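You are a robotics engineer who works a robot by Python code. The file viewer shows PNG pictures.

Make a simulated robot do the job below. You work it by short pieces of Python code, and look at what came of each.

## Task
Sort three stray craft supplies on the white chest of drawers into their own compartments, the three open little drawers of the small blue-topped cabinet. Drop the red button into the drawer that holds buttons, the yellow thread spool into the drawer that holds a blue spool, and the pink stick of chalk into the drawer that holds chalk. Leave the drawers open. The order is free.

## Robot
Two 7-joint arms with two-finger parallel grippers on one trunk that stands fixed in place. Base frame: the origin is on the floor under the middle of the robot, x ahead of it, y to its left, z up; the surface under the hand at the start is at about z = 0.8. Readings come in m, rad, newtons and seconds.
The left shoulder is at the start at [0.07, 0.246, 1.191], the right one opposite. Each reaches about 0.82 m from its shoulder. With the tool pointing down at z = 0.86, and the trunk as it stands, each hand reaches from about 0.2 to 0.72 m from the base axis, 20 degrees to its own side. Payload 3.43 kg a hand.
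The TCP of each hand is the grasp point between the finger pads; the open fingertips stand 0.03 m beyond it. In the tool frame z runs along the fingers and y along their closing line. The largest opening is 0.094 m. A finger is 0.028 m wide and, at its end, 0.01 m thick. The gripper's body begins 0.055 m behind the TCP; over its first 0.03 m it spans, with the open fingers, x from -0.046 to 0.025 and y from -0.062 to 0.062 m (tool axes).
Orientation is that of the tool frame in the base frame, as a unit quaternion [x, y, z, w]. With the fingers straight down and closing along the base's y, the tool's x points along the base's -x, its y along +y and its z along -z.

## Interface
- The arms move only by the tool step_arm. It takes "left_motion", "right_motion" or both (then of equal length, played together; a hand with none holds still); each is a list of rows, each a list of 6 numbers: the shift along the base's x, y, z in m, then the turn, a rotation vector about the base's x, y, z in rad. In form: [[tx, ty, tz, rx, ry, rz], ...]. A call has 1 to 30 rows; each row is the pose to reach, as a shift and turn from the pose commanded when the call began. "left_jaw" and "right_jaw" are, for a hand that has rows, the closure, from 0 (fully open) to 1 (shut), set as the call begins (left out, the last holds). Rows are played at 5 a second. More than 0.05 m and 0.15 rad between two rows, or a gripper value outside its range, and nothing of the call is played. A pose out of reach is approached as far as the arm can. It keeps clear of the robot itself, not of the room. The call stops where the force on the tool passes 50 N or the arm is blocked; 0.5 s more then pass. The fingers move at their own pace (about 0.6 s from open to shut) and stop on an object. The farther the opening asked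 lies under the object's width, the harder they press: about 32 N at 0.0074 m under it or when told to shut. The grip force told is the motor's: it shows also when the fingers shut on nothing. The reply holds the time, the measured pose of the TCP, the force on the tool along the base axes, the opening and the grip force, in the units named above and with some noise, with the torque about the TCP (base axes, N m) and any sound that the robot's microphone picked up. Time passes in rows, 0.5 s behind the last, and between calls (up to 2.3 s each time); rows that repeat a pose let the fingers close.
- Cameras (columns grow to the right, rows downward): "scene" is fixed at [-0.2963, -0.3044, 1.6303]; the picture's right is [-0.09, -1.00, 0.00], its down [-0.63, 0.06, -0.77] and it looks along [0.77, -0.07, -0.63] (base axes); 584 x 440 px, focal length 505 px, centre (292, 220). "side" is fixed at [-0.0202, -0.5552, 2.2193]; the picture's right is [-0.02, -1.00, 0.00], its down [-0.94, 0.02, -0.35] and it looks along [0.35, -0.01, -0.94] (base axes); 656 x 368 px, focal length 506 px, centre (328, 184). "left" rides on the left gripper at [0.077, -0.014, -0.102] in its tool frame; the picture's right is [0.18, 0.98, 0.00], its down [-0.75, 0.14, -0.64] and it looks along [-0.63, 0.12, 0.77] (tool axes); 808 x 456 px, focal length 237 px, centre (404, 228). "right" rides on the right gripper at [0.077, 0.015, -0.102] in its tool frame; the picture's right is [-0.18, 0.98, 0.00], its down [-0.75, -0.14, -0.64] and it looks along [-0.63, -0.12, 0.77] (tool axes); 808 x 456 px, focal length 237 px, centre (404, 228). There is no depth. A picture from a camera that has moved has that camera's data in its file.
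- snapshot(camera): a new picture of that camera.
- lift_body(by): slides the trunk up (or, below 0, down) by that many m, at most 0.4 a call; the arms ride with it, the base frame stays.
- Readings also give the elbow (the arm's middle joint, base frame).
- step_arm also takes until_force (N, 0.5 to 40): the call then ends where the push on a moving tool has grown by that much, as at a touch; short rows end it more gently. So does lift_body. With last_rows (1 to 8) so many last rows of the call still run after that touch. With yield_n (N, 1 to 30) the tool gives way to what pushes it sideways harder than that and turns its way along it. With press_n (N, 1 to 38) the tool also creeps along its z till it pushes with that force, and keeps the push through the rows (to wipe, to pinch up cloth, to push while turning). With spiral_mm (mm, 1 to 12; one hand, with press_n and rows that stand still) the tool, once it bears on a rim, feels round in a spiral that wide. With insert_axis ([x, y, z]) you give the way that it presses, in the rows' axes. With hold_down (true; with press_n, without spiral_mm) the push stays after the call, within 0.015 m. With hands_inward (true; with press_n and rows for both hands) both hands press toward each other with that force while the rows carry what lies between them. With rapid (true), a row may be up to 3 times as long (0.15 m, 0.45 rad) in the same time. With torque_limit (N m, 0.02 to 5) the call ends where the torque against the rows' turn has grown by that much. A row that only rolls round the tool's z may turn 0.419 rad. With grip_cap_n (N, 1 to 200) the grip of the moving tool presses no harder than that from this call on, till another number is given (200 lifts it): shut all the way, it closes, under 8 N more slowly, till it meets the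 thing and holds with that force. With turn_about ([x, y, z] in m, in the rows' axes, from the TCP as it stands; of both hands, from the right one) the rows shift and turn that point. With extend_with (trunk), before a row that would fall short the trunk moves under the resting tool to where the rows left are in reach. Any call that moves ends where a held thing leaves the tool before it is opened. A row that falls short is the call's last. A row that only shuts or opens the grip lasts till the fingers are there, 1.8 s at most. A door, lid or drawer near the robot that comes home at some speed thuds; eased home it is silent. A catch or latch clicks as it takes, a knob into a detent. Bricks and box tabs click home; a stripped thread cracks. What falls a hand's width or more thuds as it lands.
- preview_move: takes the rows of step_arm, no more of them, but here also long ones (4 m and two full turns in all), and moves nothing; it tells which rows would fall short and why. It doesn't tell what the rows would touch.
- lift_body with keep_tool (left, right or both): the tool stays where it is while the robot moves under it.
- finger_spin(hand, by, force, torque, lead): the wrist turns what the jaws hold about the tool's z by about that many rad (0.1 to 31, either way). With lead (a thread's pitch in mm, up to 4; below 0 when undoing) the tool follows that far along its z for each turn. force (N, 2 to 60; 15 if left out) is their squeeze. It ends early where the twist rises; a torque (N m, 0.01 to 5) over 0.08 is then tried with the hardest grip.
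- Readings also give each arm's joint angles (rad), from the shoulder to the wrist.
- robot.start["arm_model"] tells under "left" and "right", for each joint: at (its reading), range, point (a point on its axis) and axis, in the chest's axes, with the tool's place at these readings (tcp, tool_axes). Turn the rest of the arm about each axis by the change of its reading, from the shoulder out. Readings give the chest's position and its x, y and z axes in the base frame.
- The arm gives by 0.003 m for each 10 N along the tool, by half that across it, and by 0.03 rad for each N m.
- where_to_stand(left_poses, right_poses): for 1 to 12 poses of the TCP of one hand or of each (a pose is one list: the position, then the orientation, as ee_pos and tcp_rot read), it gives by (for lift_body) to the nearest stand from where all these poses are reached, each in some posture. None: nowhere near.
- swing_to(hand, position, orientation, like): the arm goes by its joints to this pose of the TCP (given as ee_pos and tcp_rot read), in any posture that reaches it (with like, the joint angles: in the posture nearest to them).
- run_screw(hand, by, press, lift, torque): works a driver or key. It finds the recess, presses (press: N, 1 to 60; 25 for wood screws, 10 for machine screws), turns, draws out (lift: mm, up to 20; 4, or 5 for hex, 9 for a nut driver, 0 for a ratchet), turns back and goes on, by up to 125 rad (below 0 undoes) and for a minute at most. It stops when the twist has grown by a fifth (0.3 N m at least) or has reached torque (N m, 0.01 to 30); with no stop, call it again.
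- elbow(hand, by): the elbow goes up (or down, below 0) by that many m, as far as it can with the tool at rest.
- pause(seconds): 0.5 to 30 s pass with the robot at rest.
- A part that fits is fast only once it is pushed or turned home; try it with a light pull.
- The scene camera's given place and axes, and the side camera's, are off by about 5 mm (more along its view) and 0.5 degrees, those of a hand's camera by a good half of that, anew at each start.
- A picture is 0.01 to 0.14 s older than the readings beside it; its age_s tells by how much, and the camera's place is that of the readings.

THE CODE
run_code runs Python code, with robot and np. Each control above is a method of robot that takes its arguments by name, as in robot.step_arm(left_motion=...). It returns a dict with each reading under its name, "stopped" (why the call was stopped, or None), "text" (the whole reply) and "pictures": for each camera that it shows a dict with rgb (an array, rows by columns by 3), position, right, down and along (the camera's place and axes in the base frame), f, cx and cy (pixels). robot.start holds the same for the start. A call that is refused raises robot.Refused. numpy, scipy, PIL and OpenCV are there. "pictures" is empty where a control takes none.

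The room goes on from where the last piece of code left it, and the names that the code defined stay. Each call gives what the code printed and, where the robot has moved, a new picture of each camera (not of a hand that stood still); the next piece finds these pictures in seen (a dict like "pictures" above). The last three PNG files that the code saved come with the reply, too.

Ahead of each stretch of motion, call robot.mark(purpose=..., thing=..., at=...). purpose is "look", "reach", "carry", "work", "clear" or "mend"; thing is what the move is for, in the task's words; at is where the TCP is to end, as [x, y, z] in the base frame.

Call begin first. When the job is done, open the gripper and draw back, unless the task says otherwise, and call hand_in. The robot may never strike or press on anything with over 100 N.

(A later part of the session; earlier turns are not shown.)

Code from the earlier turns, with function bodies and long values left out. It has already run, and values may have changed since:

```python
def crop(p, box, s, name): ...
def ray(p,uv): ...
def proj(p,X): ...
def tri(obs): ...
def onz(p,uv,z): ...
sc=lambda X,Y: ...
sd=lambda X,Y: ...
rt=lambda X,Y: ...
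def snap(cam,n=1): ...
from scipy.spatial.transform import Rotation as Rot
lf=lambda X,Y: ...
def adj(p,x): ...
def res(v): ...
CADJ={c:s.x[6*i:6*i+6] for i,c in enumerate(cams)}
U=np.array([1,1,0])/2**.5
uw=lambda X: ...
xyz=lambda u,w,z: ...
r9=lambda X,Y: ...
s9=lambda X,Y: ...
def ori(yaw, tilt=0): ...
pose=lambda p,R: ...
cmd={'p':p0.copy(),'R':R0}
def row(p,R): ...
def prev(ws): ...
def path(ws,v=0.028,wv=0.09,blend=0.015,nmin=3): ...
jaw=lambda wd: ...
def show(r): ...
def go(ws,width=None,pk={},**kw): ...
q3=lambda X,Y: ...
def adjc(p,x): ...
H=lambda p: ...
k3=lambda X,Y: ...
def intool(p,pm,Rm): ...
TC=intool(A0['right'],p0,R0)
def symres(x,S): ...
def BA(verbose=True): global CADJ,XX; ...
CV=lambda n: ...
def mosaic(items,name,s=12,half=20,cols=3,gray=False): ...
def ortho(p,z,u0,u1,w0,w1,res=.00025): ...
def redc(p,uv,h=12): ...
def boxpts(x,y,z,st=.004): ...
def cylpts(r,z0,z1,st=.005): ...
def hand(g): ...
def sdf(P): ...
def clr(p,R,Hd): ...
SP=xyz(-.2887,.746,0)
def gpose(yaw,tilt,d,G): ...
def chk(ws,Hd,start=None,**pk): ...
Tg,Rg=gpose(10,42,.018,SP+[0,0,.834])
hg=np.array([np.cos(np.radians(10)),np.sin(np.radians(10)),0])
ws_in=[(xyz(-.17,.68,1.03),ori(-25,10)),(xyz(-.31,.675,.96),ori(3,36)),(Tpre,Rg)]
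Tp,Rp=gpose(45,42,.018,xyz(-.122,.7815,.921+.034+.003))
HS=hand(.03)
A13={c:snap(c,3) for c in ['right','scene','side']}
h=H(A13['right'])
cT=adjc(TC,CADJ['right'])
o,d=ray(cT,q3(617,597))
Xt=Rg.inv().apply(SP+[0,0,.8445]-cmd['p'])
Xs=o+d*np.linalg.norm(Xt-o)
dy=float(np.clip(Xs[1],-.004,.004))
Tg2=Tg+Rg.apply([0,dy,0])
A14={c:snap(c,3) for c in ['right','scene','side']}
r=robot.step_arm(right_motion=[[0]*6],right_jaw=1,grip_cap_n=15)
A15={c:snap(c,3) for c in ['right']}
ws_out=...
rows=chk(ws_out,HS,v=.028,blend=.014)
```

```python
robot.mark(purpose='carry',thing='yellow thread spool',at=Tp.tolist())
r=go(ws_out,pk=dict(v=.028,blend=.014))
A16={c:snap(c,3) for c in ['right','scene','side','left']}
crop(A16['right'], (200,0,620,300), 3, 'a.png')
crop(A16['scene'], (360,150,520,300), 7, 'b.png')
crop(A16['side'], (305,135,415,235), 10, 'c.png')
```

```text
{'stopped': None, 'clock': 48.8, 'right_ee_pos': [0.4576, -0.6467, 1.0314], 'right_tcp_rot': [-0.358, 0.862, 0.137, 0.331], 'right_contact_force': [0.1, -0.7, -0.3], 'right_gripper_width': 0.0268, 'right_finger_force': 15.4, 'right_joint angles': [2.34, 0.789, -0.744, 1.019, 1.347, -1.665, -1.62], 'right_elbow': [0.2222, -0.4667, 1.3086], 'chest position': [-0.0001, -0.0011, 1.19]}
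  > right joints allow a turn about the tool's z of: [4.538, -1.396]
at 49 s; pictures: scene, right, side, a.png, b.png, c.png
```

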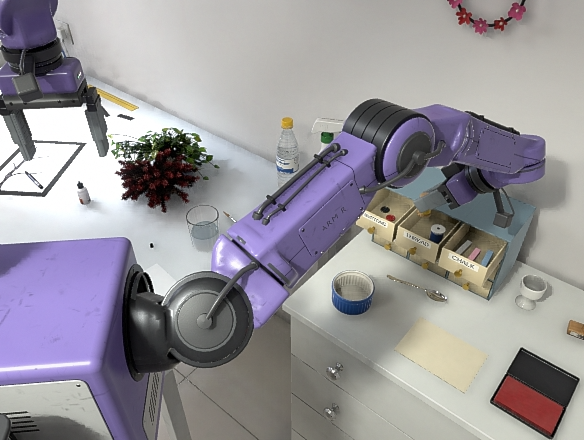

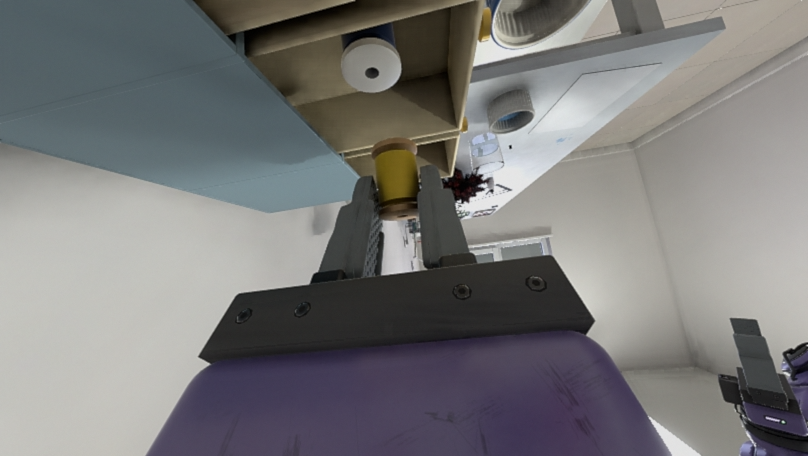

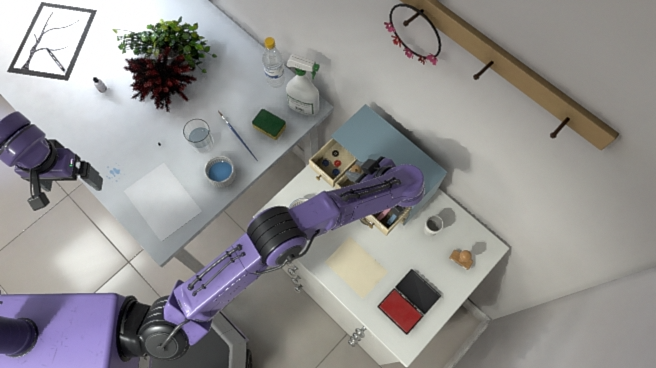

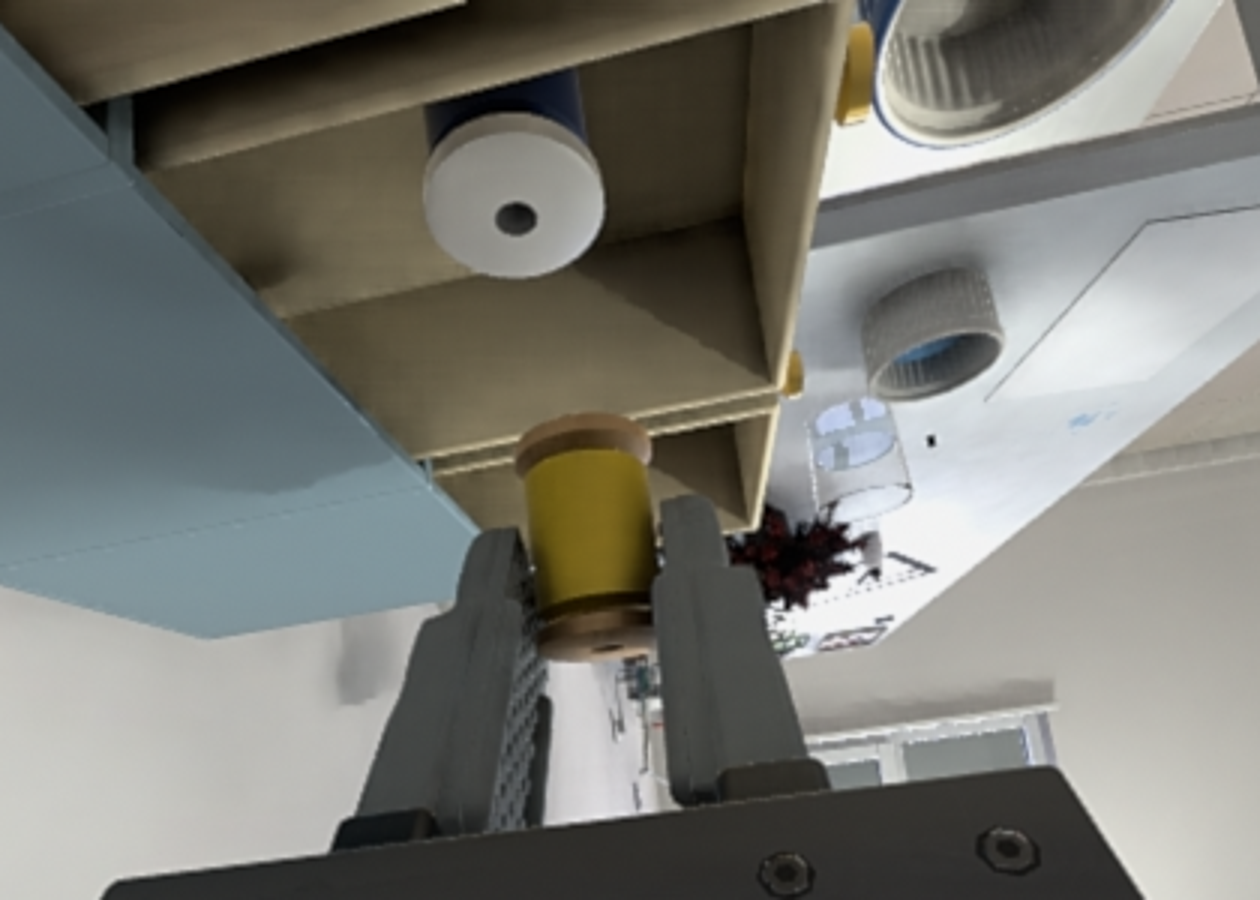

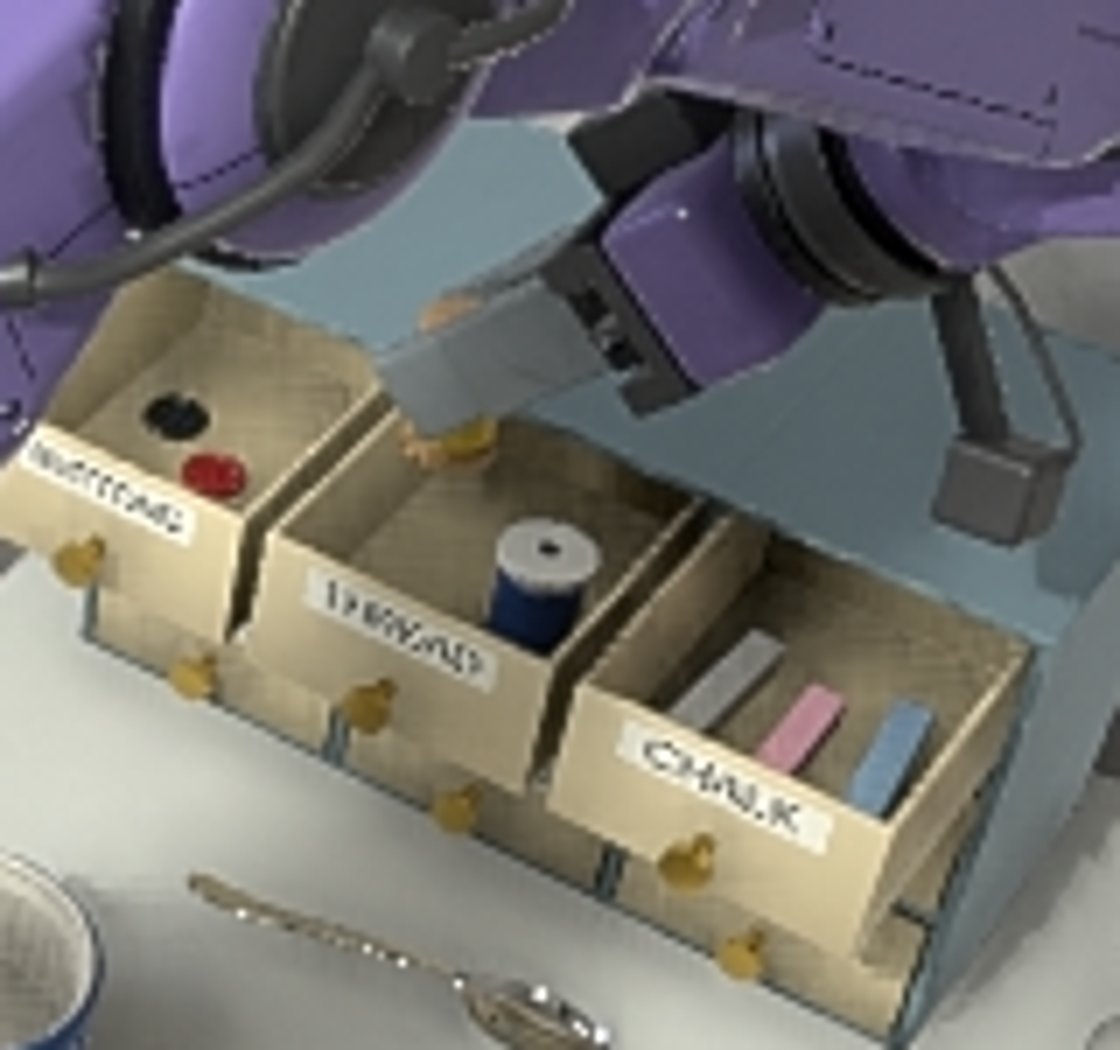

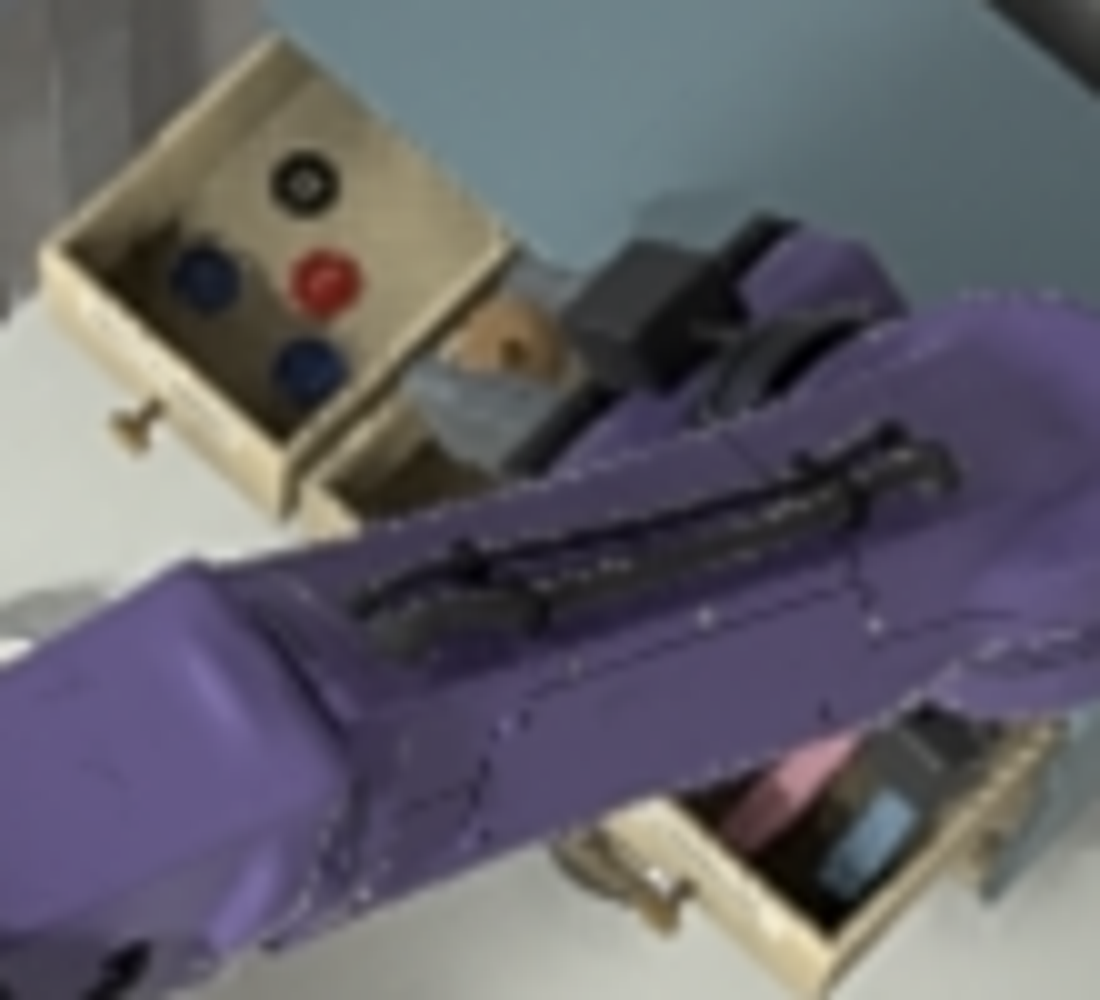

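```python
def worldcam(p,R):
    q=dict(cT); q['position']=p+R.apply(cT['position'])
    for k in ['right','down','along']: q[k]=R.apply(cT[k])
    return q
for h in (H(A16['right']),worldcam(cmd['p'],Rot.from_quat(r['right_tcp_rot']))):
    print('blue',uw(onz(h,q3(516,218),.9645)),'blue edge',uw(onz(h,q3(525,277),.9645)),'wall',uw(onz(h,q3(776,384),.9655)),uw(onz(h,q3(415,452),.9655)),'floor',uw(onz(h,q3(741,216),.921)))
print('yellow top, side',uw(onz(CV('side'),(305+51.4,135+34.9),1.0285)), 'blue, side',uw(onz(CV('side'),sd(572,526),.9645)))
print('yellow by hand',uw(cmd['p']+Rp.apply(Rg.inv().apply(SP+[0,0,.8445]-Tg))))
```

```text
blue [-0.1586  0.7828  0.9645] blue edge [-0.1458  0.7847  0.9645] wall [-0.0951  0.7367  0.9655] [-0.0964  0.8264  0.9655] floor [-0.096   0.7381  0.921 ]
blue [-0.1581  0.7821  0.9645] blue edge [-0.1452  0.7842  0.9645] wall [-0.0947  0.7364  0.9655] [-0.0956  0.8261  0.9655] floor [-0.0954  0.7379  0.921 ]
yellow top, side [-0.1236  0.7805  1.0285] blue, side [-0.1598  0.7813  0.9645]
yellow by hand [-0.122   0.7815  1.0285]
at 49 s; pictures: none, as the robot has not moved
```

```python
Tq=Tp.copy(); Tq[2]=.9685
robot.mark(purpose='carry',thing='yellow thread spool',at=Tq.tolist())
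r=go([(Tq,Rp)],pk=dict(v=.009),until_force=3)
A17={c:snap(c,3) for c in ['right','scene']}
crop(A17['right'], (200,0,620,300), 3, 'a.png')
crop(A17['scene'], (360,150,520,300), 7, 'b.png')
```

```text
{'stopped': None, 'clock': 51.9, 'right_ee_pos': [0.4593, -0.6474, 0.9676], 'right_tcp_rot': [-0.358, 0.862, 0.138, 0.331], 'right_contact_force': [-0.2, 0.3, -0.5], 'right_gripper_width': 0.0268, 'right_finger_force': 16.0, 'right_joint angles': [2.176, 0.862, -0.62, 0.972, 1.337, -1.581, -1.714], 'right_elbow': [0.2274, -0.477, 1.2695], 'chest position': [-0.0003, -0.0012, 1.19]}
  > right joints allow a turn about the tool's z of: [4.712, -1.222]
at 52 s; pictures: scene, right, side, a.png, b.png
```

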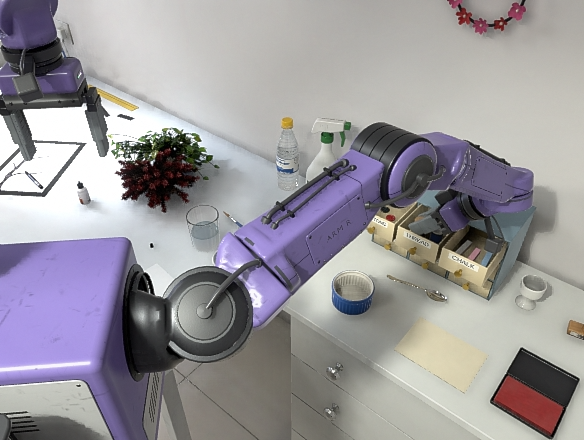

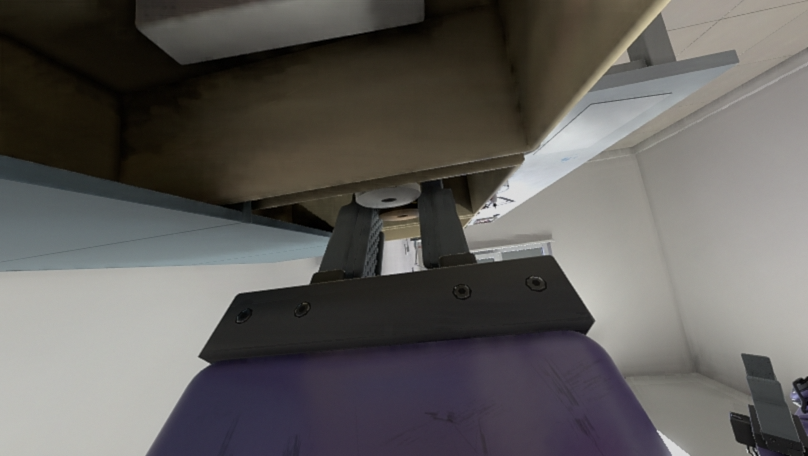

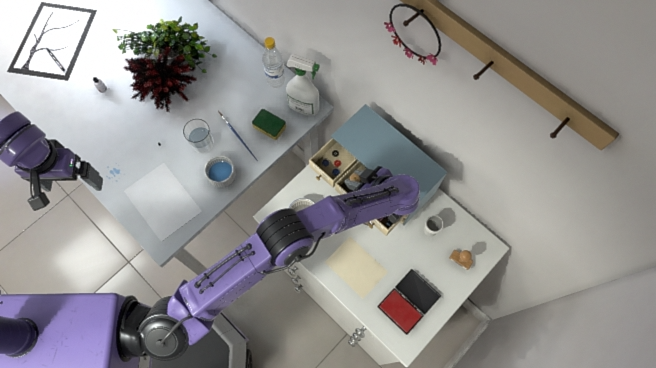

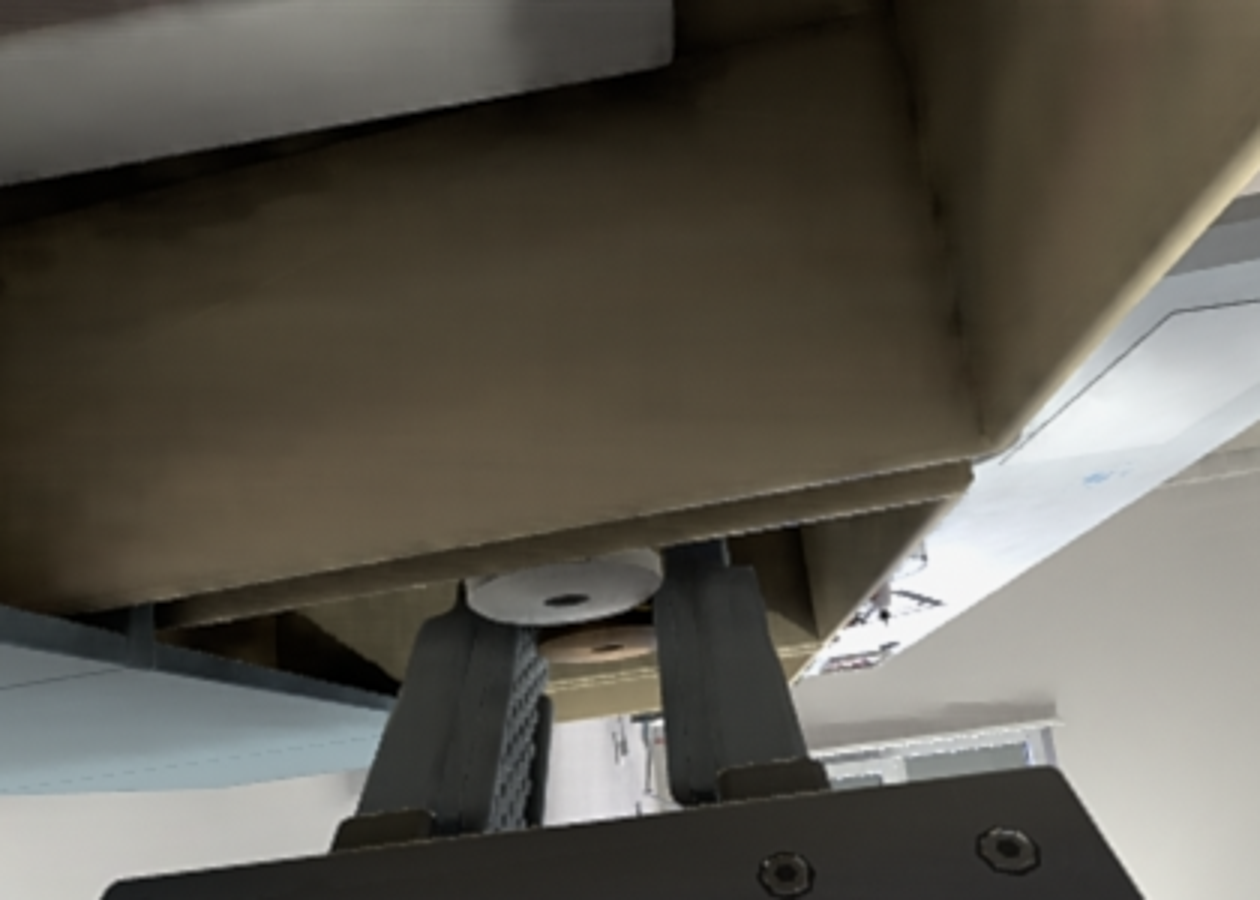

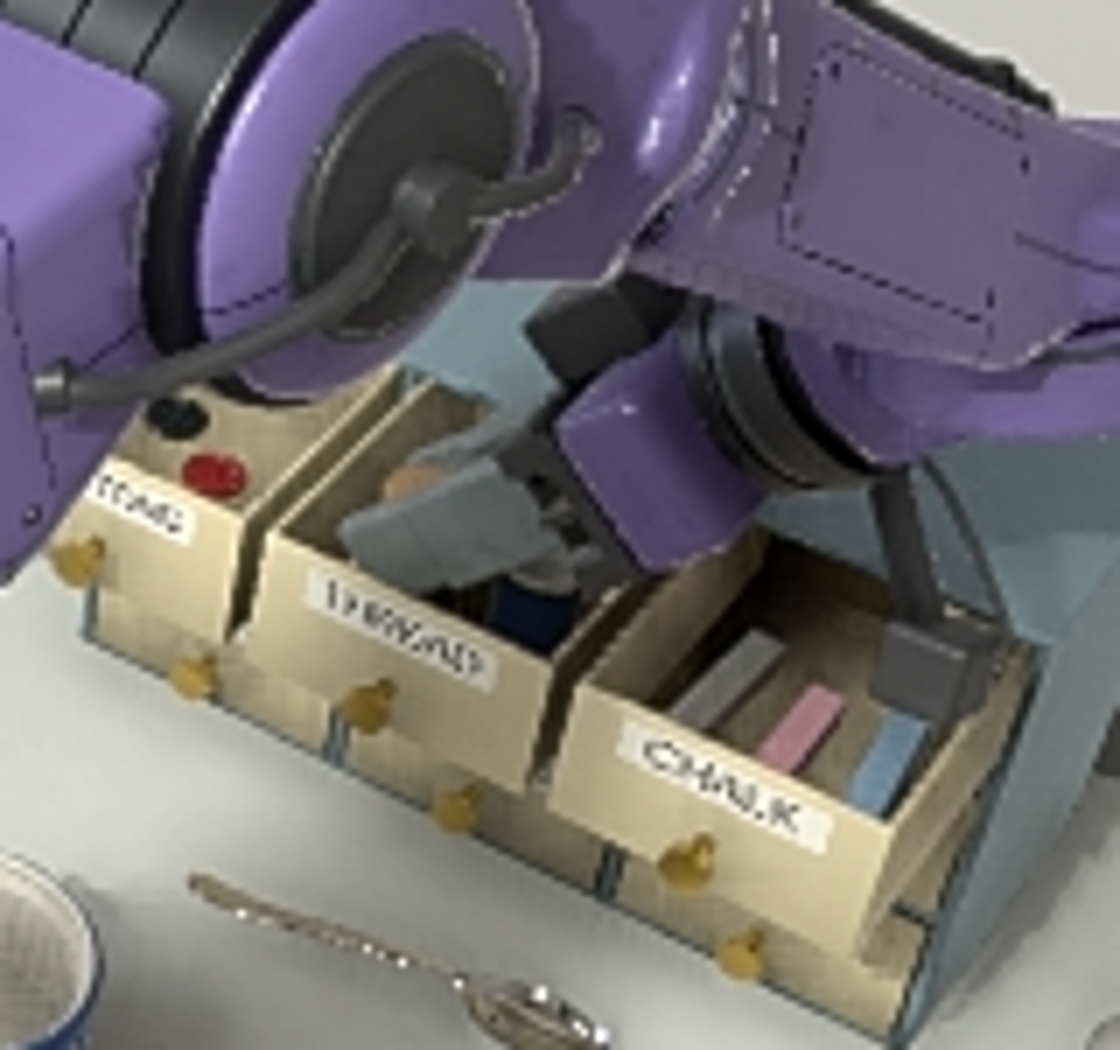

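```python
Te=np.array([.34,-.50,1.17])
robot.mark(purpose='clear',thing='yellow thread spool',at=Te.tolist())
r=robot.step_arm(right_motion=[[0]*6],right_jaw=jaw(.038)); show(r)
r=go([(Tq+[0,0,.055]-.008*U,Rp)],pk=dict(v=.025))
if not r['stopped']:
    r=go([(cmd['p']+[-.01,0,.04],ori(42,38)),(Te,ori(20,15))],width=.094,pk=dict(v=.035,blend=.02))
A18={c:snap(c,3) for c in ['right','scene','side']}
crop(A18['scene'], (320,150,560,400), 5, 'a.png')
crop(A18['side'], (295,125,425,245), 9, 'b.png')
crop(A18['right'], (100,0,520,330), 3, 'c.png')
```

```text
{'stopped': None, 'clock': 52.4, 'right_ee_pos': [0.4584, -0.6465, 0.968], 'right_tcp_rot': [-0.358, 0.862, 0.138, 0.331], 'right_contact_force': [0.3, -0.2, -0.2], 'right_gripper_width': 0.0377, 'right_finger_force': 0.0, 'right_joint angles': [2.176, 0.862, -0.618, 0.976, 1.337, -1.58, -1.716], 'right_elbow': [0.2269, -0.4748, 1.2697], 'chest position': [-0.0003, -0.0011, 1.19]}
  > right joints allow a turn about the tool's z of: [4.712, -1.222]
{'stopped': None, 'clock': 53.8, 'right_ee_pos': [0.452, -0.6522, 1.0226], 'right_tcp_rot': [-0.358, 0.862, 0.138, 0.332], 'right_contact_force': [-0.6, 0.1, -0.1], 'right_gripper_width': 0.0377, 'right_finger_force': 0.1, 'right_joint angles': [2.325, 0.819, -0.731, 0.998, 1.339, -1.665, -1.63], 'right_elbow': [0.2203, -0.473, 1.3006], 'chest position': [-0.0002, -0.0013, 1.1904]}
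  > right joints allow a turn about the tool's z of: [4.538, -1.396]
{'stopped': None, 'clock': 56.2, 'right_ee_pos': [0.3395, -0.4997, 1.17], 'right_tcp_rot': [-0.173, 0.976, 0.022, 0.129], 'right_contact_force': [0.4, 0.0, 0.1], 'right_gripper_width': 0.0938, 'right_finger_force': 0.0, 'right_joint angles': [2.721, -0.222, -1.161, 2.011, 1.211, -1.471, -1.337], 'right_elbow': [0.1989, -0.2098, 1.4505], 'chest position': [-0.0005, -0.0011, 1.1903]}
  > right joints allow a turn about the tool's z of: [4.363, -1.745]
at 56 s; pictures: scene, right, side, a.png, b.png, c.png
```

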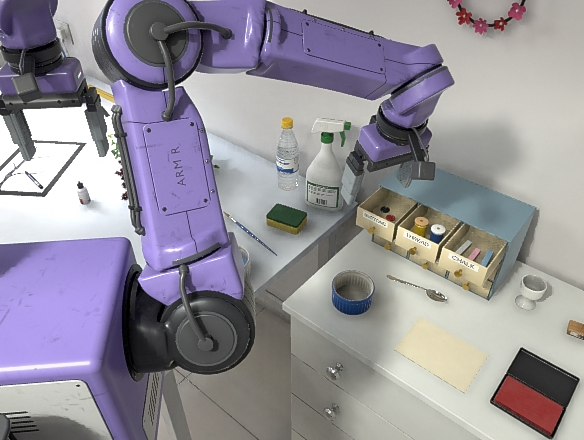

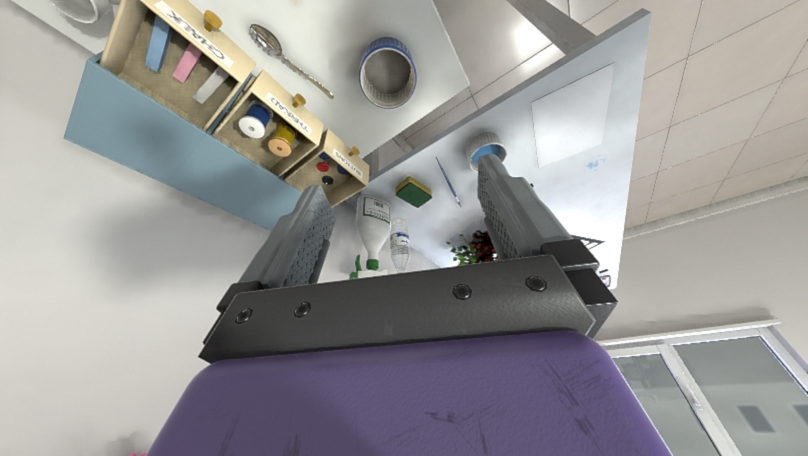

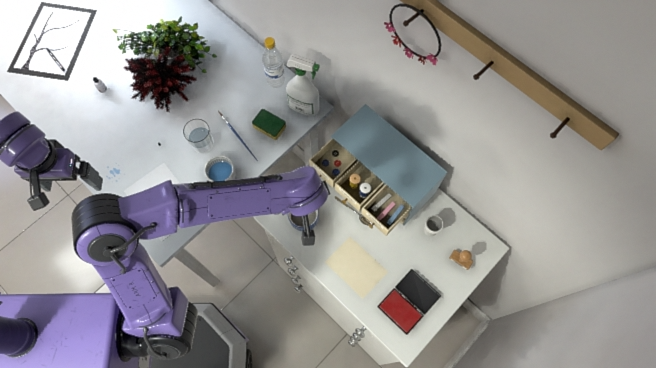

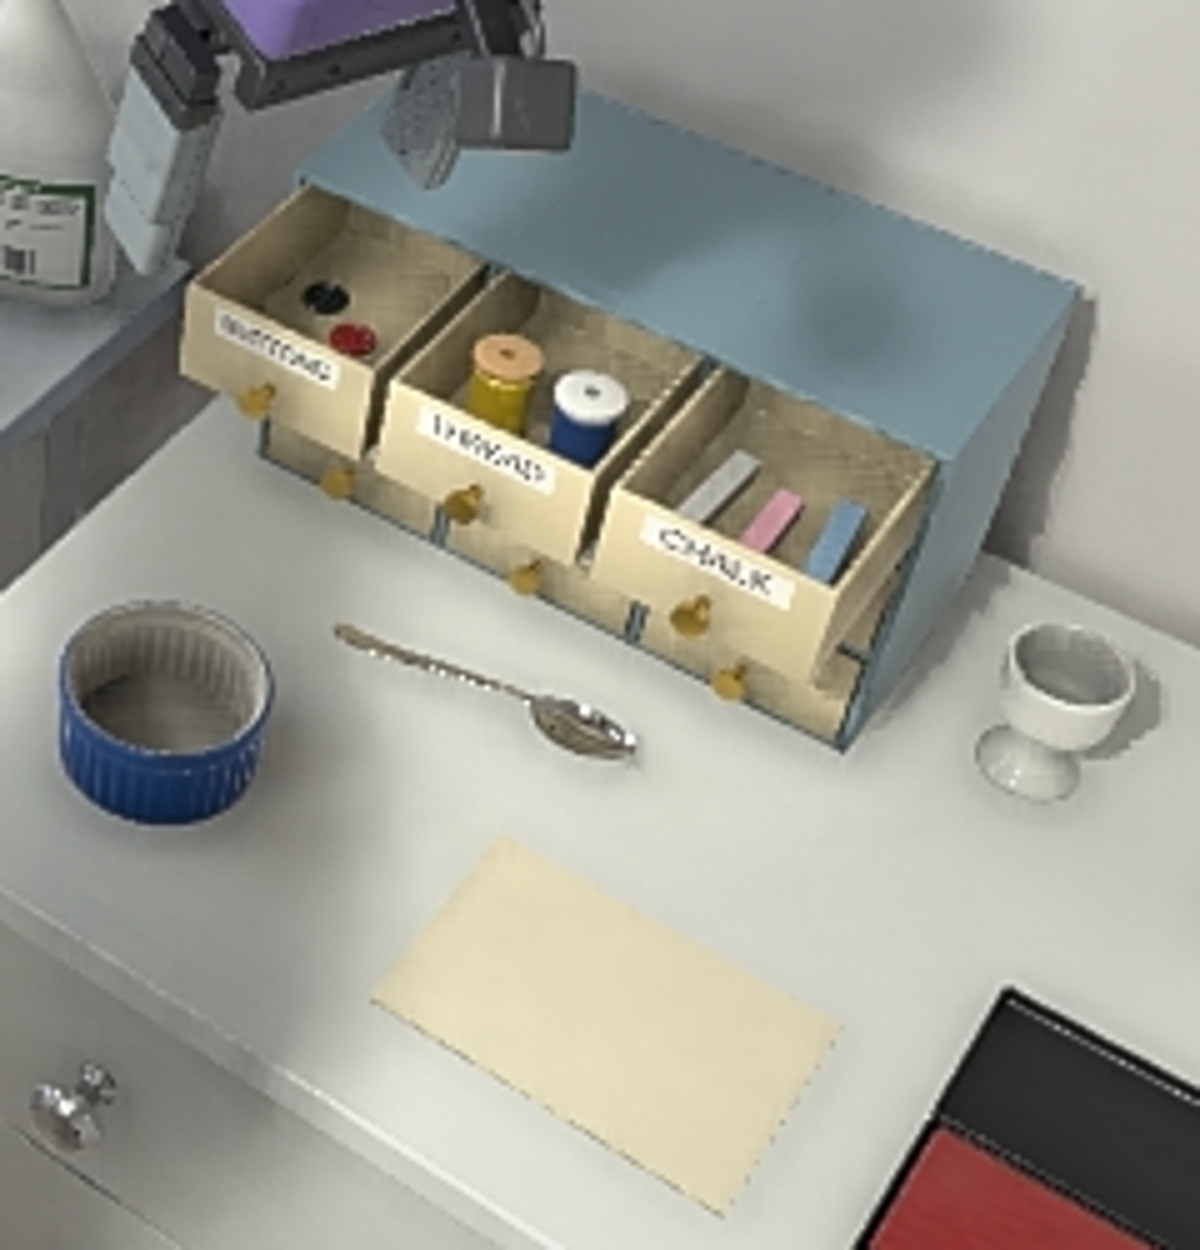

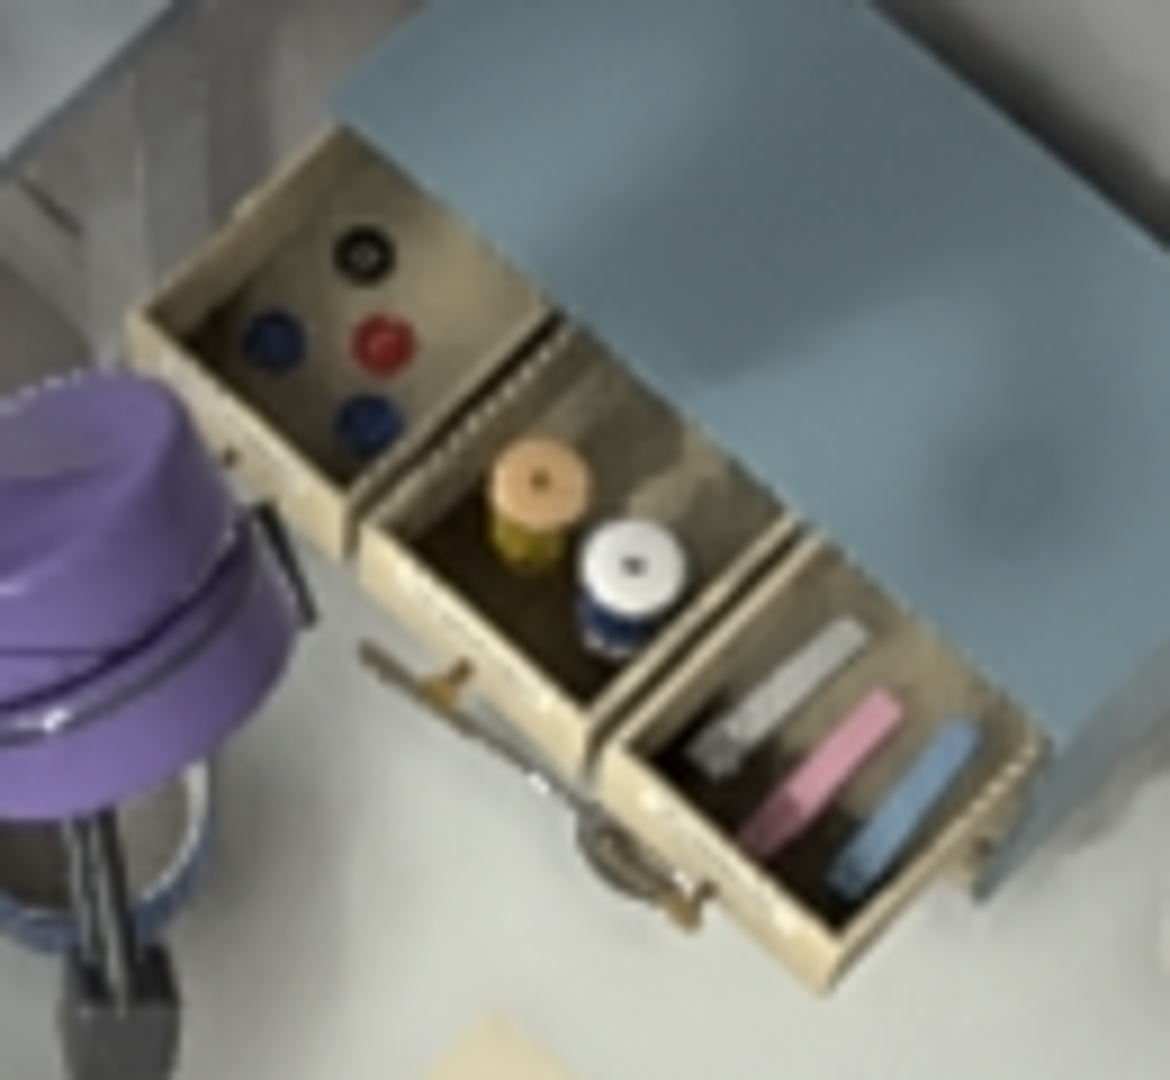

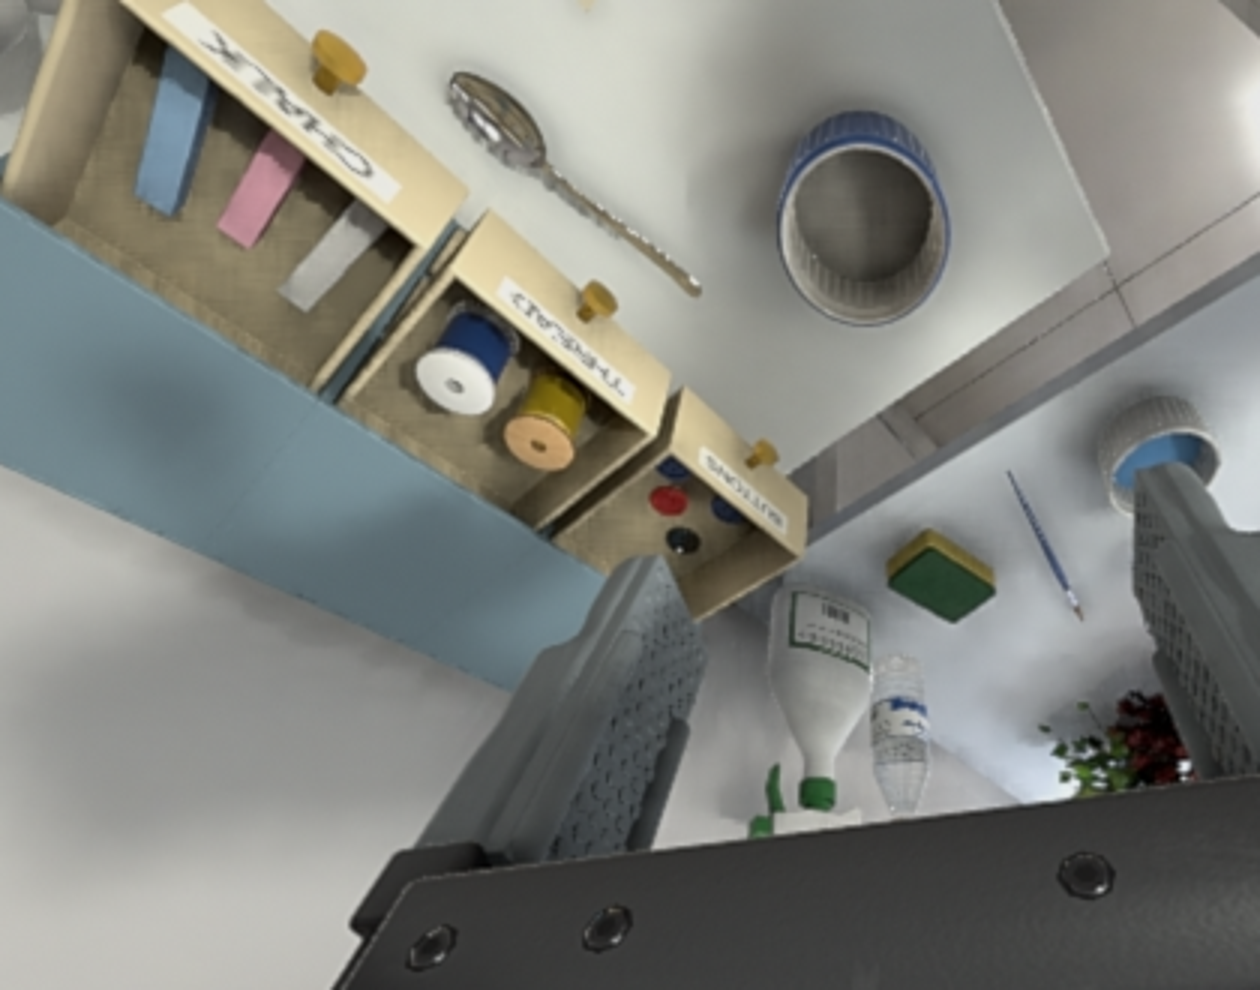

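Request:
hand_in()

```text
Handed in.
```

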